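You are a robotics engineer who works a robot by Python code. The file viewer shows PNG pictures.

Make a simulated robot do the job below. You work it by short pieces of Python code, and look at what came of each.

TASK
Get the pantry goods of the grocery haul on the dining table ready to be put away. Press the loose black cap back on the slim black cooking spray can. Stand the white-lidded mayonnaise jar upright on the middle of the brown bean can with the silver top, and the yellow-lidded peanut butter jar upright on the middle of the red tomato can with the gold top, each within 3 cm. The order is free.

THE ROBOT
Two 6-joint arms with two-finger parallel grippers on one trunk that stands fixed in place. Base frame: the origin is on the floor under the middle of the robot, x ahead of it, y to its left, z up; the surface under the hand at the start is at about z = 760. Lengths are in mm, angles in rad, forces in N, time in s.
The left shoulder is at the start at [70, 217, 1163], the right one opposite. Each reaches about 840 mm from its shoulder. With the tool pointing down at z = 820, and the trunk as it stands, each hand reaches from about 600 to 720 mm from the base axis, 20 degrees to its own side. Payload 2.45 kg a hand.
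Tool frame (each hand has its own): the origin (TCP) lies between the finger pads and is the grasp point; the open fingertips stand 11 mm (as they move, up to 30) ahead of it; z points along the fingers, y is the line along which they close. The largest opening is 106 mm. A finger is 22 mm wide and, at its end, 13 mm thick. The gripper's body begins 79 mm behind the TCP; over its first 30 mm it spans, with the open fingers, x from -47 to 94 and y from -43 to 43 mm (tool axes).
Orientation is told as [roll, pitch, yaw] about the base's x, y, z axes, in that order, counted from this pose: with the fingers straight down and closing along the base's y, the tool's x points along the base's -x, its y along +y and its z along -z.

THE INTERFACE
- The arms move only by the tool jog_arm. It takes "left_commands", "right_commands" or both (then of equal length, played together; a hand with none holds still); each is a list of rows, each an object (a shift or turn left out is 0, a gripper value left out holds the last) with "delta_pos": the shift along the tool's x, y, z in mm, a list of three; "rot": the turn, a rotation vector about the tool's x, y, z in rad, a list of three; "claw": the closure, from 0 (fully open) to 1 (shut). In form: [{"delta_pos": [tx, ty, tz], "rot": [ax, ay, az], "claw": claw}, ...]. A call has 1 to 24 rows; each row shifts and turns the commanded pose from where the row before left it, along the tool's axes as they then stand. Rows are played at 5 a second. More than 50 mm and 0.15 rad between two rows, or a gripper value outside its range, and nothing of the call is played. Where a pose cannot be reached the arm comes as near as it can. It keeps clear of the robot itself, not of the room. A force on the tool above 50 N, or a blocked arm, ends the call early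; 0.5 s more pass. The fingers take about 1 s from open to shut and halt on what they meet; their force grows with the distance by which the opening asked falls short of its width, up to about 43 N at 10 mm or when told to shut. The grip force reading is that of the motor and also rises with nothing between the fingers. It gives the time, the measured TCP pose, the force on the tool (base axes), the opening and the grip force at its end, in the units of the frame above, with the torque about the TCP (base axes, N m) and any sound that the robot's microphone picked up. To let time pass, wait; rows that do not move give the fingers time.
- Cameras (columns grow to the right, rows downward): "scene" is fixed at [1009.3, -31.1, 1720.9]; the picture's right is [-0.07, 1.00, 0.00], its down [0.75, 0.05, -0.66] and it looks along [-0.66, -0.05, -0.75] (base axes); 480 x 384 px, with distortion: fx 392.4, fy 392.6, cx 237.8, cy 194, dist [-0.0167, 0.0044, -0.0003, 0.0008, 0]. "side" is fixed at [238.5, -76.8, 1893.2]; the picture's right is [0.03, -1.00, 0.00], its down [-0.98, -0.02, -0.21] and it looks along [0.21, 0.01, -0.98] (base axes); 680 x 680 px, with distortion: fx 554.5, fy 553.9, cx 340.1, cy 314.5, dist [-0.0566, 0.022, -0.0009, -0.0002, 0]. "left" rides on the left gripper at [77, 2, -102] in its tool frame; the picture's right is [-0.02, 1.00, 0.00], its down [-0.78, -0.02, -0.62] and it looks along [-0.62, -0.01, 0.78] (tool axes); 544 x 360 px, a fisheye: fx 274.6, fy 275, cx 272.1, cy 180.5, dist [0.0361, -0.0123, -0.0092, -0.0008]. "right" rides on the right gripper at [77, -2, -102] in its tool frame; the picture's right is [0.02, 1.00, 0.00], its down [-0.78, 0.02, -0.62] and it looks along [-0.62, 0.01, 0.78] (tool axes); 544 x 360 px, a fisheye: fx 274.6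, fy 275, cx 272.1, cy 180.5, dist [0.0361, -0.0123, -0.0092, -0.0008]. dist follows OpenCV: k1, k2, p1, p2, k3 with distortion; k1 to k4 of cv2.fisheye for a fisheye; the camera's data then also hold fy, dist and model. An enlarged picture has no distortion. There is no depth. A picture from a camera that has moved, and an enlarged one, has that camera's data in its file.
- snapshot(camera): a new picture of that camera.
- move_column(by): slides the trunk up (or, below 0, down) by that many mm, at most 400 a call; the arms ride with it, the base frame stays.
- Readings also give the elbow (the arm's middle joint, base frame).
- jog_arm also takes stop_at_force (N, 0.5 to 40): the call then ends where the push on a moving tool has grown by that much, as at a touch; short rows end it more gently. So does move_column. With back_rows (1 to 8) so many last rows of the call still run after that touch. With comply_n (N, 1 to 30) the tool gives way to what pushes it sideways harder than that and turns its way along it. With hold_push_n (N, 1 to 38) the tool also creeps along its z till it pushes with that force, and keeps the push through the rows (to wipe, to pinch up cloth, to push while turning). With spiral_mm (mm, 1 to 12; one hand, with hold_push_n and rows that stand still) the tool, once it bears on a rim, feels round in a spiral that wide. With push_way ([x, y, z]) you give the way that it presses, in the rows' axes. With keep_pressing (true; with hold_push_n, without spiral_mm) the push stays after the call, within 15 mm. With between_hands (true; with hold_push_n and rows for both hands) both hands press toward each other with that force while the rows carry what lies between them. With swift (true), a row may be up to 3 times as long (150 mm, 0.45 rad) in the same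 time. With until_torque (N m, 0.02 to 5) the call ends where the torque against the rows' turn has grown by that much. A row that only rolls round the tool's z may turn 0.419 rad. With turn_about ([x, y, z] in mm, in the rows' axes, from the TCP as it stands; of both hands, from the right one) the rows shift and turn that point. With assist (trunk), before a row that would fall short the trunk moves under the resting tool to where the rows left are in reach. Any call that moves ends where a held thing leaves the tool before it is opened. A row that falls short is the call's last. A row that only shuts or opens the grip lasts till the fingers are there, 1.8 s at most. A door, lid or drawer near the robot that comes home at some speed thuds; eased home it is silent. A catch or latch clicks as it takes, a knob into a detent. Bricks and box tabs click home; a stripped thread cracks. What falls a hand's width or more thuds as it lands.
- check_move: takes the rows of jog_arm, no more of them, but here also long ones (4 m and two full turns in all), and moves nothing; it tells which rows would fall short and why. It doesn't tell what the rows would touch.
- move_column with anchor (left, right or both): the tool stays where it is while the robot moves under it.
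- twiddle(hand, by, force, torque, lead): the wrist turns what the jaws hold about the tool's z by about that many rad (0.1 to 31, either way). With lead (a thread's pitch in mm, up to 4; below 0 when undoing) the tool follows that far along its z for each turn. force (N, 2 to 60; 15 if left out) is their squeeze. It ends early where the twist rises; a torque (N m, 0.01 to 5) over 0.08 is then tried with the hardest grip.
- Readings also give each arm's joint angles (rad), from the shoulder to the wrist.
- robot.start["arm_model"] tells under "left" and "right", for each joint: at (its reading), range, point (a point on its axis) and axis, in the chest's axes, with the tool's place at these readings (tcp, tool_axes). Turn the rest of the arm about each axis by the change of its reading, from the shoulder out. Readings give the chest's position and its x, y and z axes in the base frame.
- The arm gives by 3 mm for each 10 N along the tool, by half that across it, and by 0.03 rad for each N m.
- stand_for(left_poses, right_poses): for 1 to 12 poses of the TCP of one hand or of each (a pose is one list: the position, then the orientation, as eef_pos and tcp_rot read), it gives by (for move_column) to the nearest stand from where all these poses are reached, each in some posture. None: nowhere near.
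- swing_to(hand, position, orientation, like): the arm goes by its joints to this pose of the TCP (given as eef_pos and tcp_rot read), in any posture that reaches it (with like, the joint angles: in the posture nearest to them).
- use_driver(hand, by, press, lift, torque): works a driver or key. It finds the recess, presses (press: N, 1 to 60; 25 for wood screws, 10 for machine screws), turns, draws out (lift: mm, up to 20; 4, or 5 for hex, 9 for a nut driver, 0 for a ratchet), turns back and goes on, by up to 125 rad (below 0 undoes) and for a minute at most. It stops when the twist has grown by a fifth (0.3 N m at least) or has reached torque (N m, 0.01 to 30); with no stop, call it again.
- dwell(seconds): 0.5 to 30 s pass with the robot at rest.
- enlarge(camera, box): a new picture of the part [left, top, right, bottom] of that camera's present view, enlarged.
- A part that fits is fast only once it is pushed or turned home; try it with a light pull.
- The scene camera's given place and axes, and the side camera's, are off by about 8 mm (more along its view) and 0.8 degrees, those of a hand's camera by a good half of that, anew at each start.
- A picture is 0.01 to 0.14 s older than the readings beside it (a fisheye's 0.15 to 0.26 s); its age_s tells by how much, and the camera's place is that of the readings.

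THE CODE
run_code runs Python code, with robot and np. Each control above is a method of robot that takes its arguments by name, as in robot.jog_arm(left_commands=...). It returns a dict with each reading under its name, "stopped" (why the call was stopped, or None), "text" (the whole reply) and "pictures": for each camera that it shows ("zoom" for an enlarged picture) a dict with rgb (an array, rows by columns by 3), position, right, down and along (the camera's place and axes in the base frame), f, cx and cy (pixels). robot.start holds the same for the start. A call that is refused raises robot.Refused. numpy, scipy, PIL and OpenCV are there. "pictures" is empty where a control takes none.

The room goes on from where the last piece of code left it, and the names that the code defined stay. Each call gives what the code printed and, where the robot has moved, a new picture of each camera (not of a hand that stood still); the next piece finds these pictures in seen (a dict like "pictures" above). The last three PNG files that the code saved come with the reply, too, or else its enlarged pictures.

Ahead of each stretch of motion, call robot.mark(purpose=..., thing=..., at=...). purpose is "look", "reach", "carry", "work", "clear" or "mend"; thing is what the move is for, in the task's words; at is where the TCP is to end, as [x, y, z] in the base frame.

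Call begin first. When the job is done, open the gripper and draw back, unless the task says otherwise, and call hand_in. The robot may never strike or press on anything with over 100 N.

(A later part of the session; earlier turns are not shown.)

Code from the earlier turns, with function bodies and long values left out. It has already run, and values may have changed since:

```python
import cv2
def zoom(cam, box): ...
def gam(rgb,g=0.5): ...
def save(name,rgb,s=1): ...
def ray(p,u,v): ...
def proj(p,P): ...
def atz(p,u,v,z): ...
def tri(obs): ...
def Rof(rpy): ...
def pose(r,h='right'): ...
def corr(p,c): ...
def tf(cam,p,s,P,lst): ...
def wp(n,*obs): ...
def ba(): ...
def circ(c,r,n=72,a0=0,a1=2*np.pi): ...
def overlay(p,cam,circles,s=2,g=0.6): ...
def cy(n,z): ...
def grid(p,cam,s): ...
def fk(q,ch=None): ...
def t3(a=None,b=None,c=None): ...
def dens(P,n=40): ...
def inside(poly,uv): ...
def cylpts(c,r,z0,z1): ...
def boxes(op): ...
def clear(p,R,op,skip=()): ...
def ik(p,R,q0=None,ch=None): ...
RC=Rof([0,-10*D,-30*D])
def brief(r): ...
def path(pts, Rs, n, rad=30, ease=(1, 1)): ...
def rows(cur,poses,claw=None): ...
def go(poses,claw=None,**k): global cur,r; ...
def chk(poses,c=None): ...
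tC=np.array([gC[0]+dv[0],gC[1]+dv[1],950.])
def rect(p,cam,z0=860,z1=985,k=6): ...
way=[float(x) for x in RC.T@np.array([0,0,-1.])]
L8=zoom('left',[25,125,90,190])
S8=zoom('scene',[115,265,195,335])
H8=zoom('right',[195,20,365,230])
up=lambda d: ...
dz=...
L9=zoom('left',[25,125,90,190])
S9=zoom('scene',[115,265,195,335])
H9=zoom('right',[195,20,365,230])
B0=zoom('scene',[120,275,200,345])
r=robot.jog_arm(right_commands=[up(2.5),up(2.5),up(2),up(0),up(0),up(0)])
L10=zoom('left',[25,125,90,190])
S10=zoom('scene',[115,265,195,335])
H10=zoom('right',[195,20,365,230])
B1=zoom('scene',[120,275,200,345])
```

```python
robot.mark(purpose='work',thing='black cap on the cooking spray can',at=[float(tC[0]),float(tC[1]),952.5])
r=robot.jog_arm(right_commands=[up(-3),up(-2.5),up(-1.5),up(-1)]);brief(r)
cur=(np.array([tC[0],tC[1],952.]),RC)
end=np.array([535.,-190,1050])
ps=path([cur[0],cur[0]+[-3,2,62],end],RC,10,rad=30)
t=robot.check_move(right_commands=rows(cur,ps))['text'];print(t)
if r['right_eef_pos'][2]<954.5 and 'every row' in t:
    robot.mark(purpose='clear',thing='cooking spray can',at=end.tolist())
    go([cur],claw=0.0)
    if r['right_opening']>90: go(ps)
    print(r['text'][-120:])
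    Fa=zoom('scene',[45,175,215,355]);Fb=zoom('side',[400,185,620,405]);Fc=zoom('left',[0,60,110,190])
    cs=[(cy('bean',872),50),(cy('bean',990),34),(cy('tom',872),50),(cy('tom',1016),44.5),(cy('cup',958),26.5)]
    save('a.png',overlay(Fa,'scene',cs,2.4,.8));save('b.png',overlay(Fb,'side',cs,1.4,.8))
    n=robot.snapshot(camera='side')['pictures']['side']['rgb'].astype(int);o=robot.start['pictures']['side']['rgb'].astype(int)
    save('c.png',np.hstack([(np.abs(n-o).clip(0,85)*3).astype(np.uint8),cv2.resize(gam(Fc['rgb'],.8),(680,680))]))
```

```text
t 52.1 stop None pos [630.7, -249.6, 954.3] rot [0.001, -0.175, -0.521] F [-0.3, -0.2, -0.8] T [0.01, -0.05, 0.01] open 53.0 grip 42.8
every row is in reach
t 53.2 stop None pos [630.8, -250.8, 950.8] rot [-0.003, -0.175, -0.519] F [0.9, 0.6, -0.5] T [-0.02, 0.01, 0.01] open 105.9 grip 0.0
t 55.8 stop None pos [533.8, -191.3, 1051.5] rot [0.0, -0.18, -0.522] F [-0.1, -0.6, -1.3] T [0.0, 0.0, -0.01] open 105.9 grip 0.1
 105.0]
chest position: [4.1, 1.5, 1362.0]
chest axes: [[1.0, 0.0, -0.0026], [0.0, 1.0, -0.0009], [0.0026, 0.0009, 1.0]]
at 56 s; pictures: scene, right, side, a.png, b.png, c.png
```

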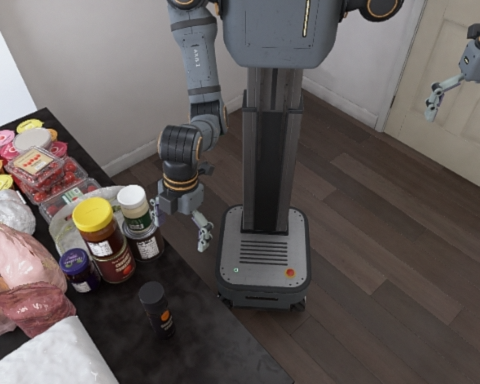

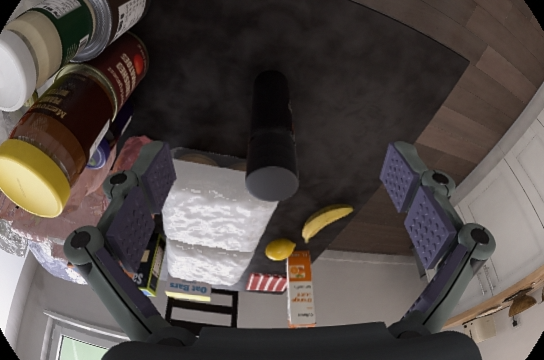

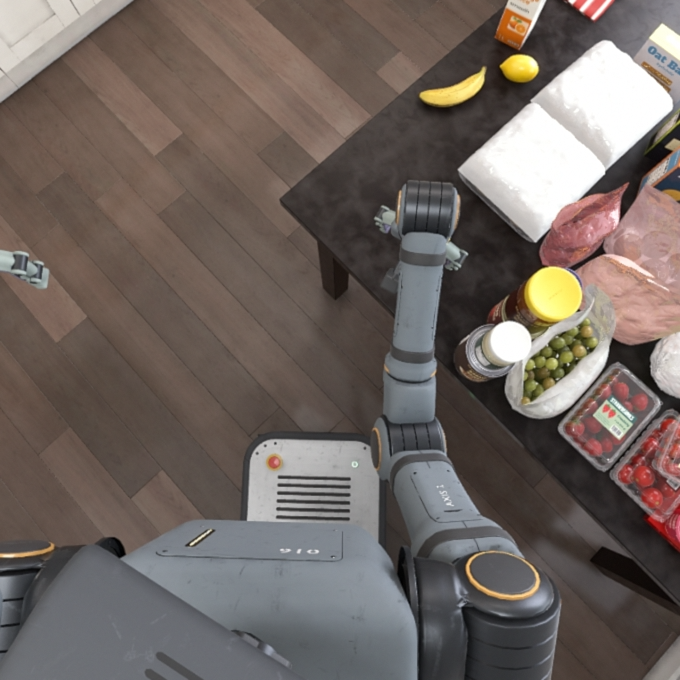

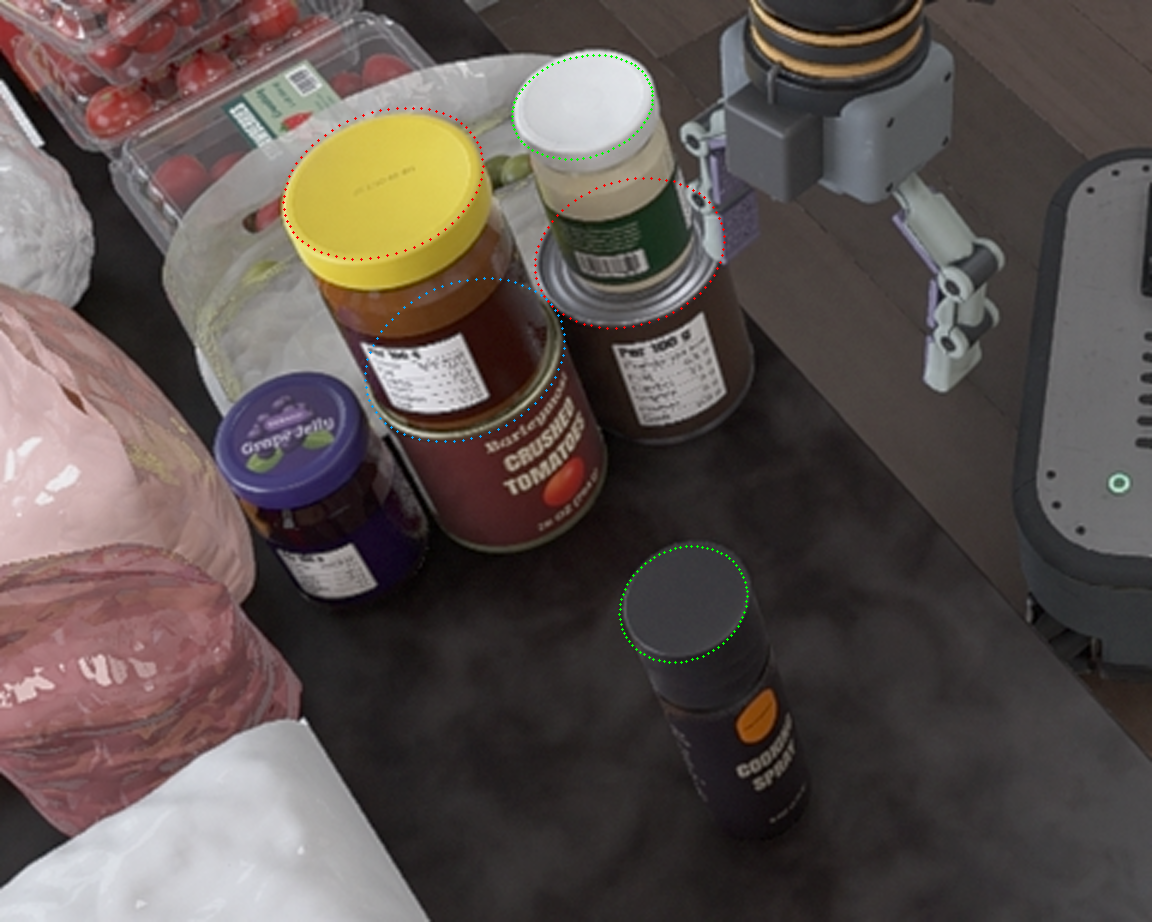

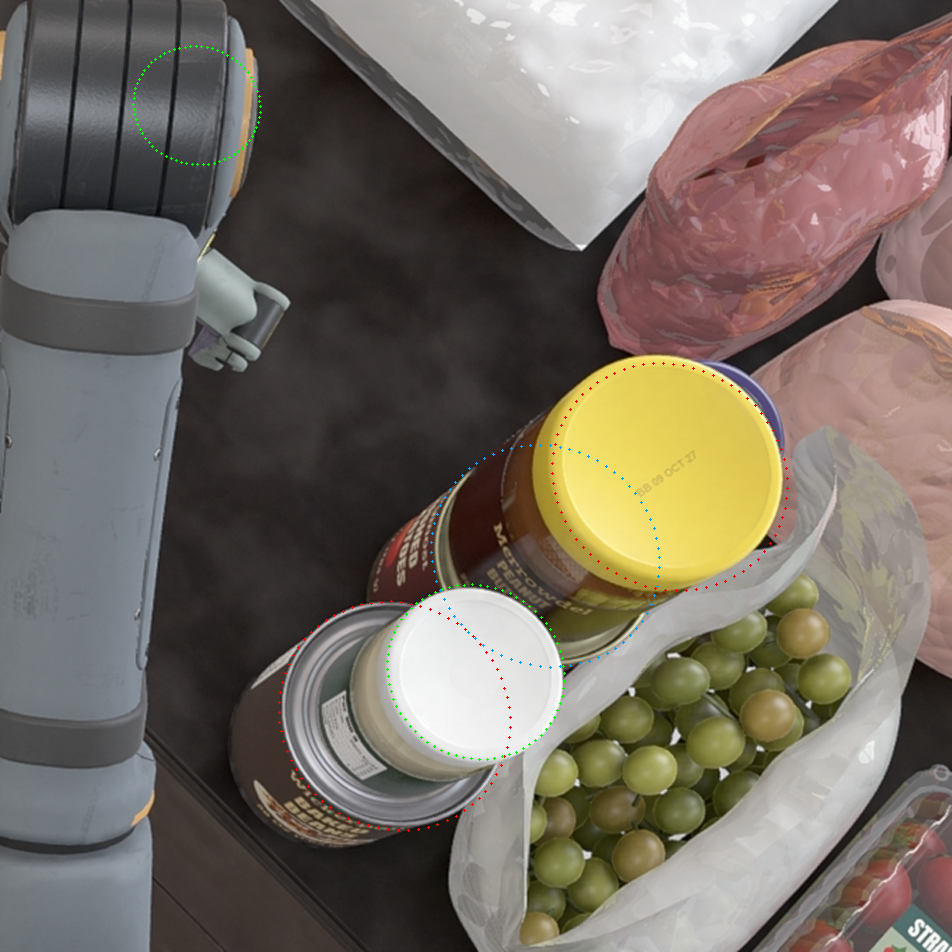

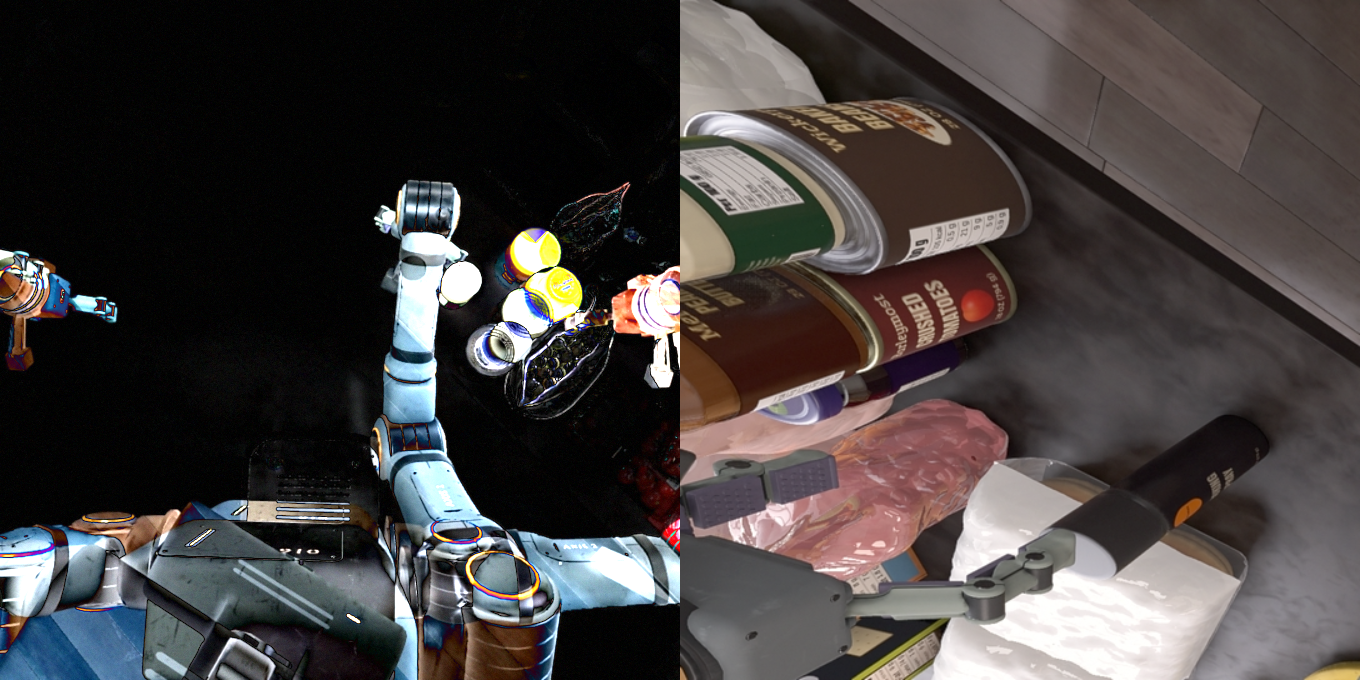

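Request:
hand_in()

```text
Handed in.
```

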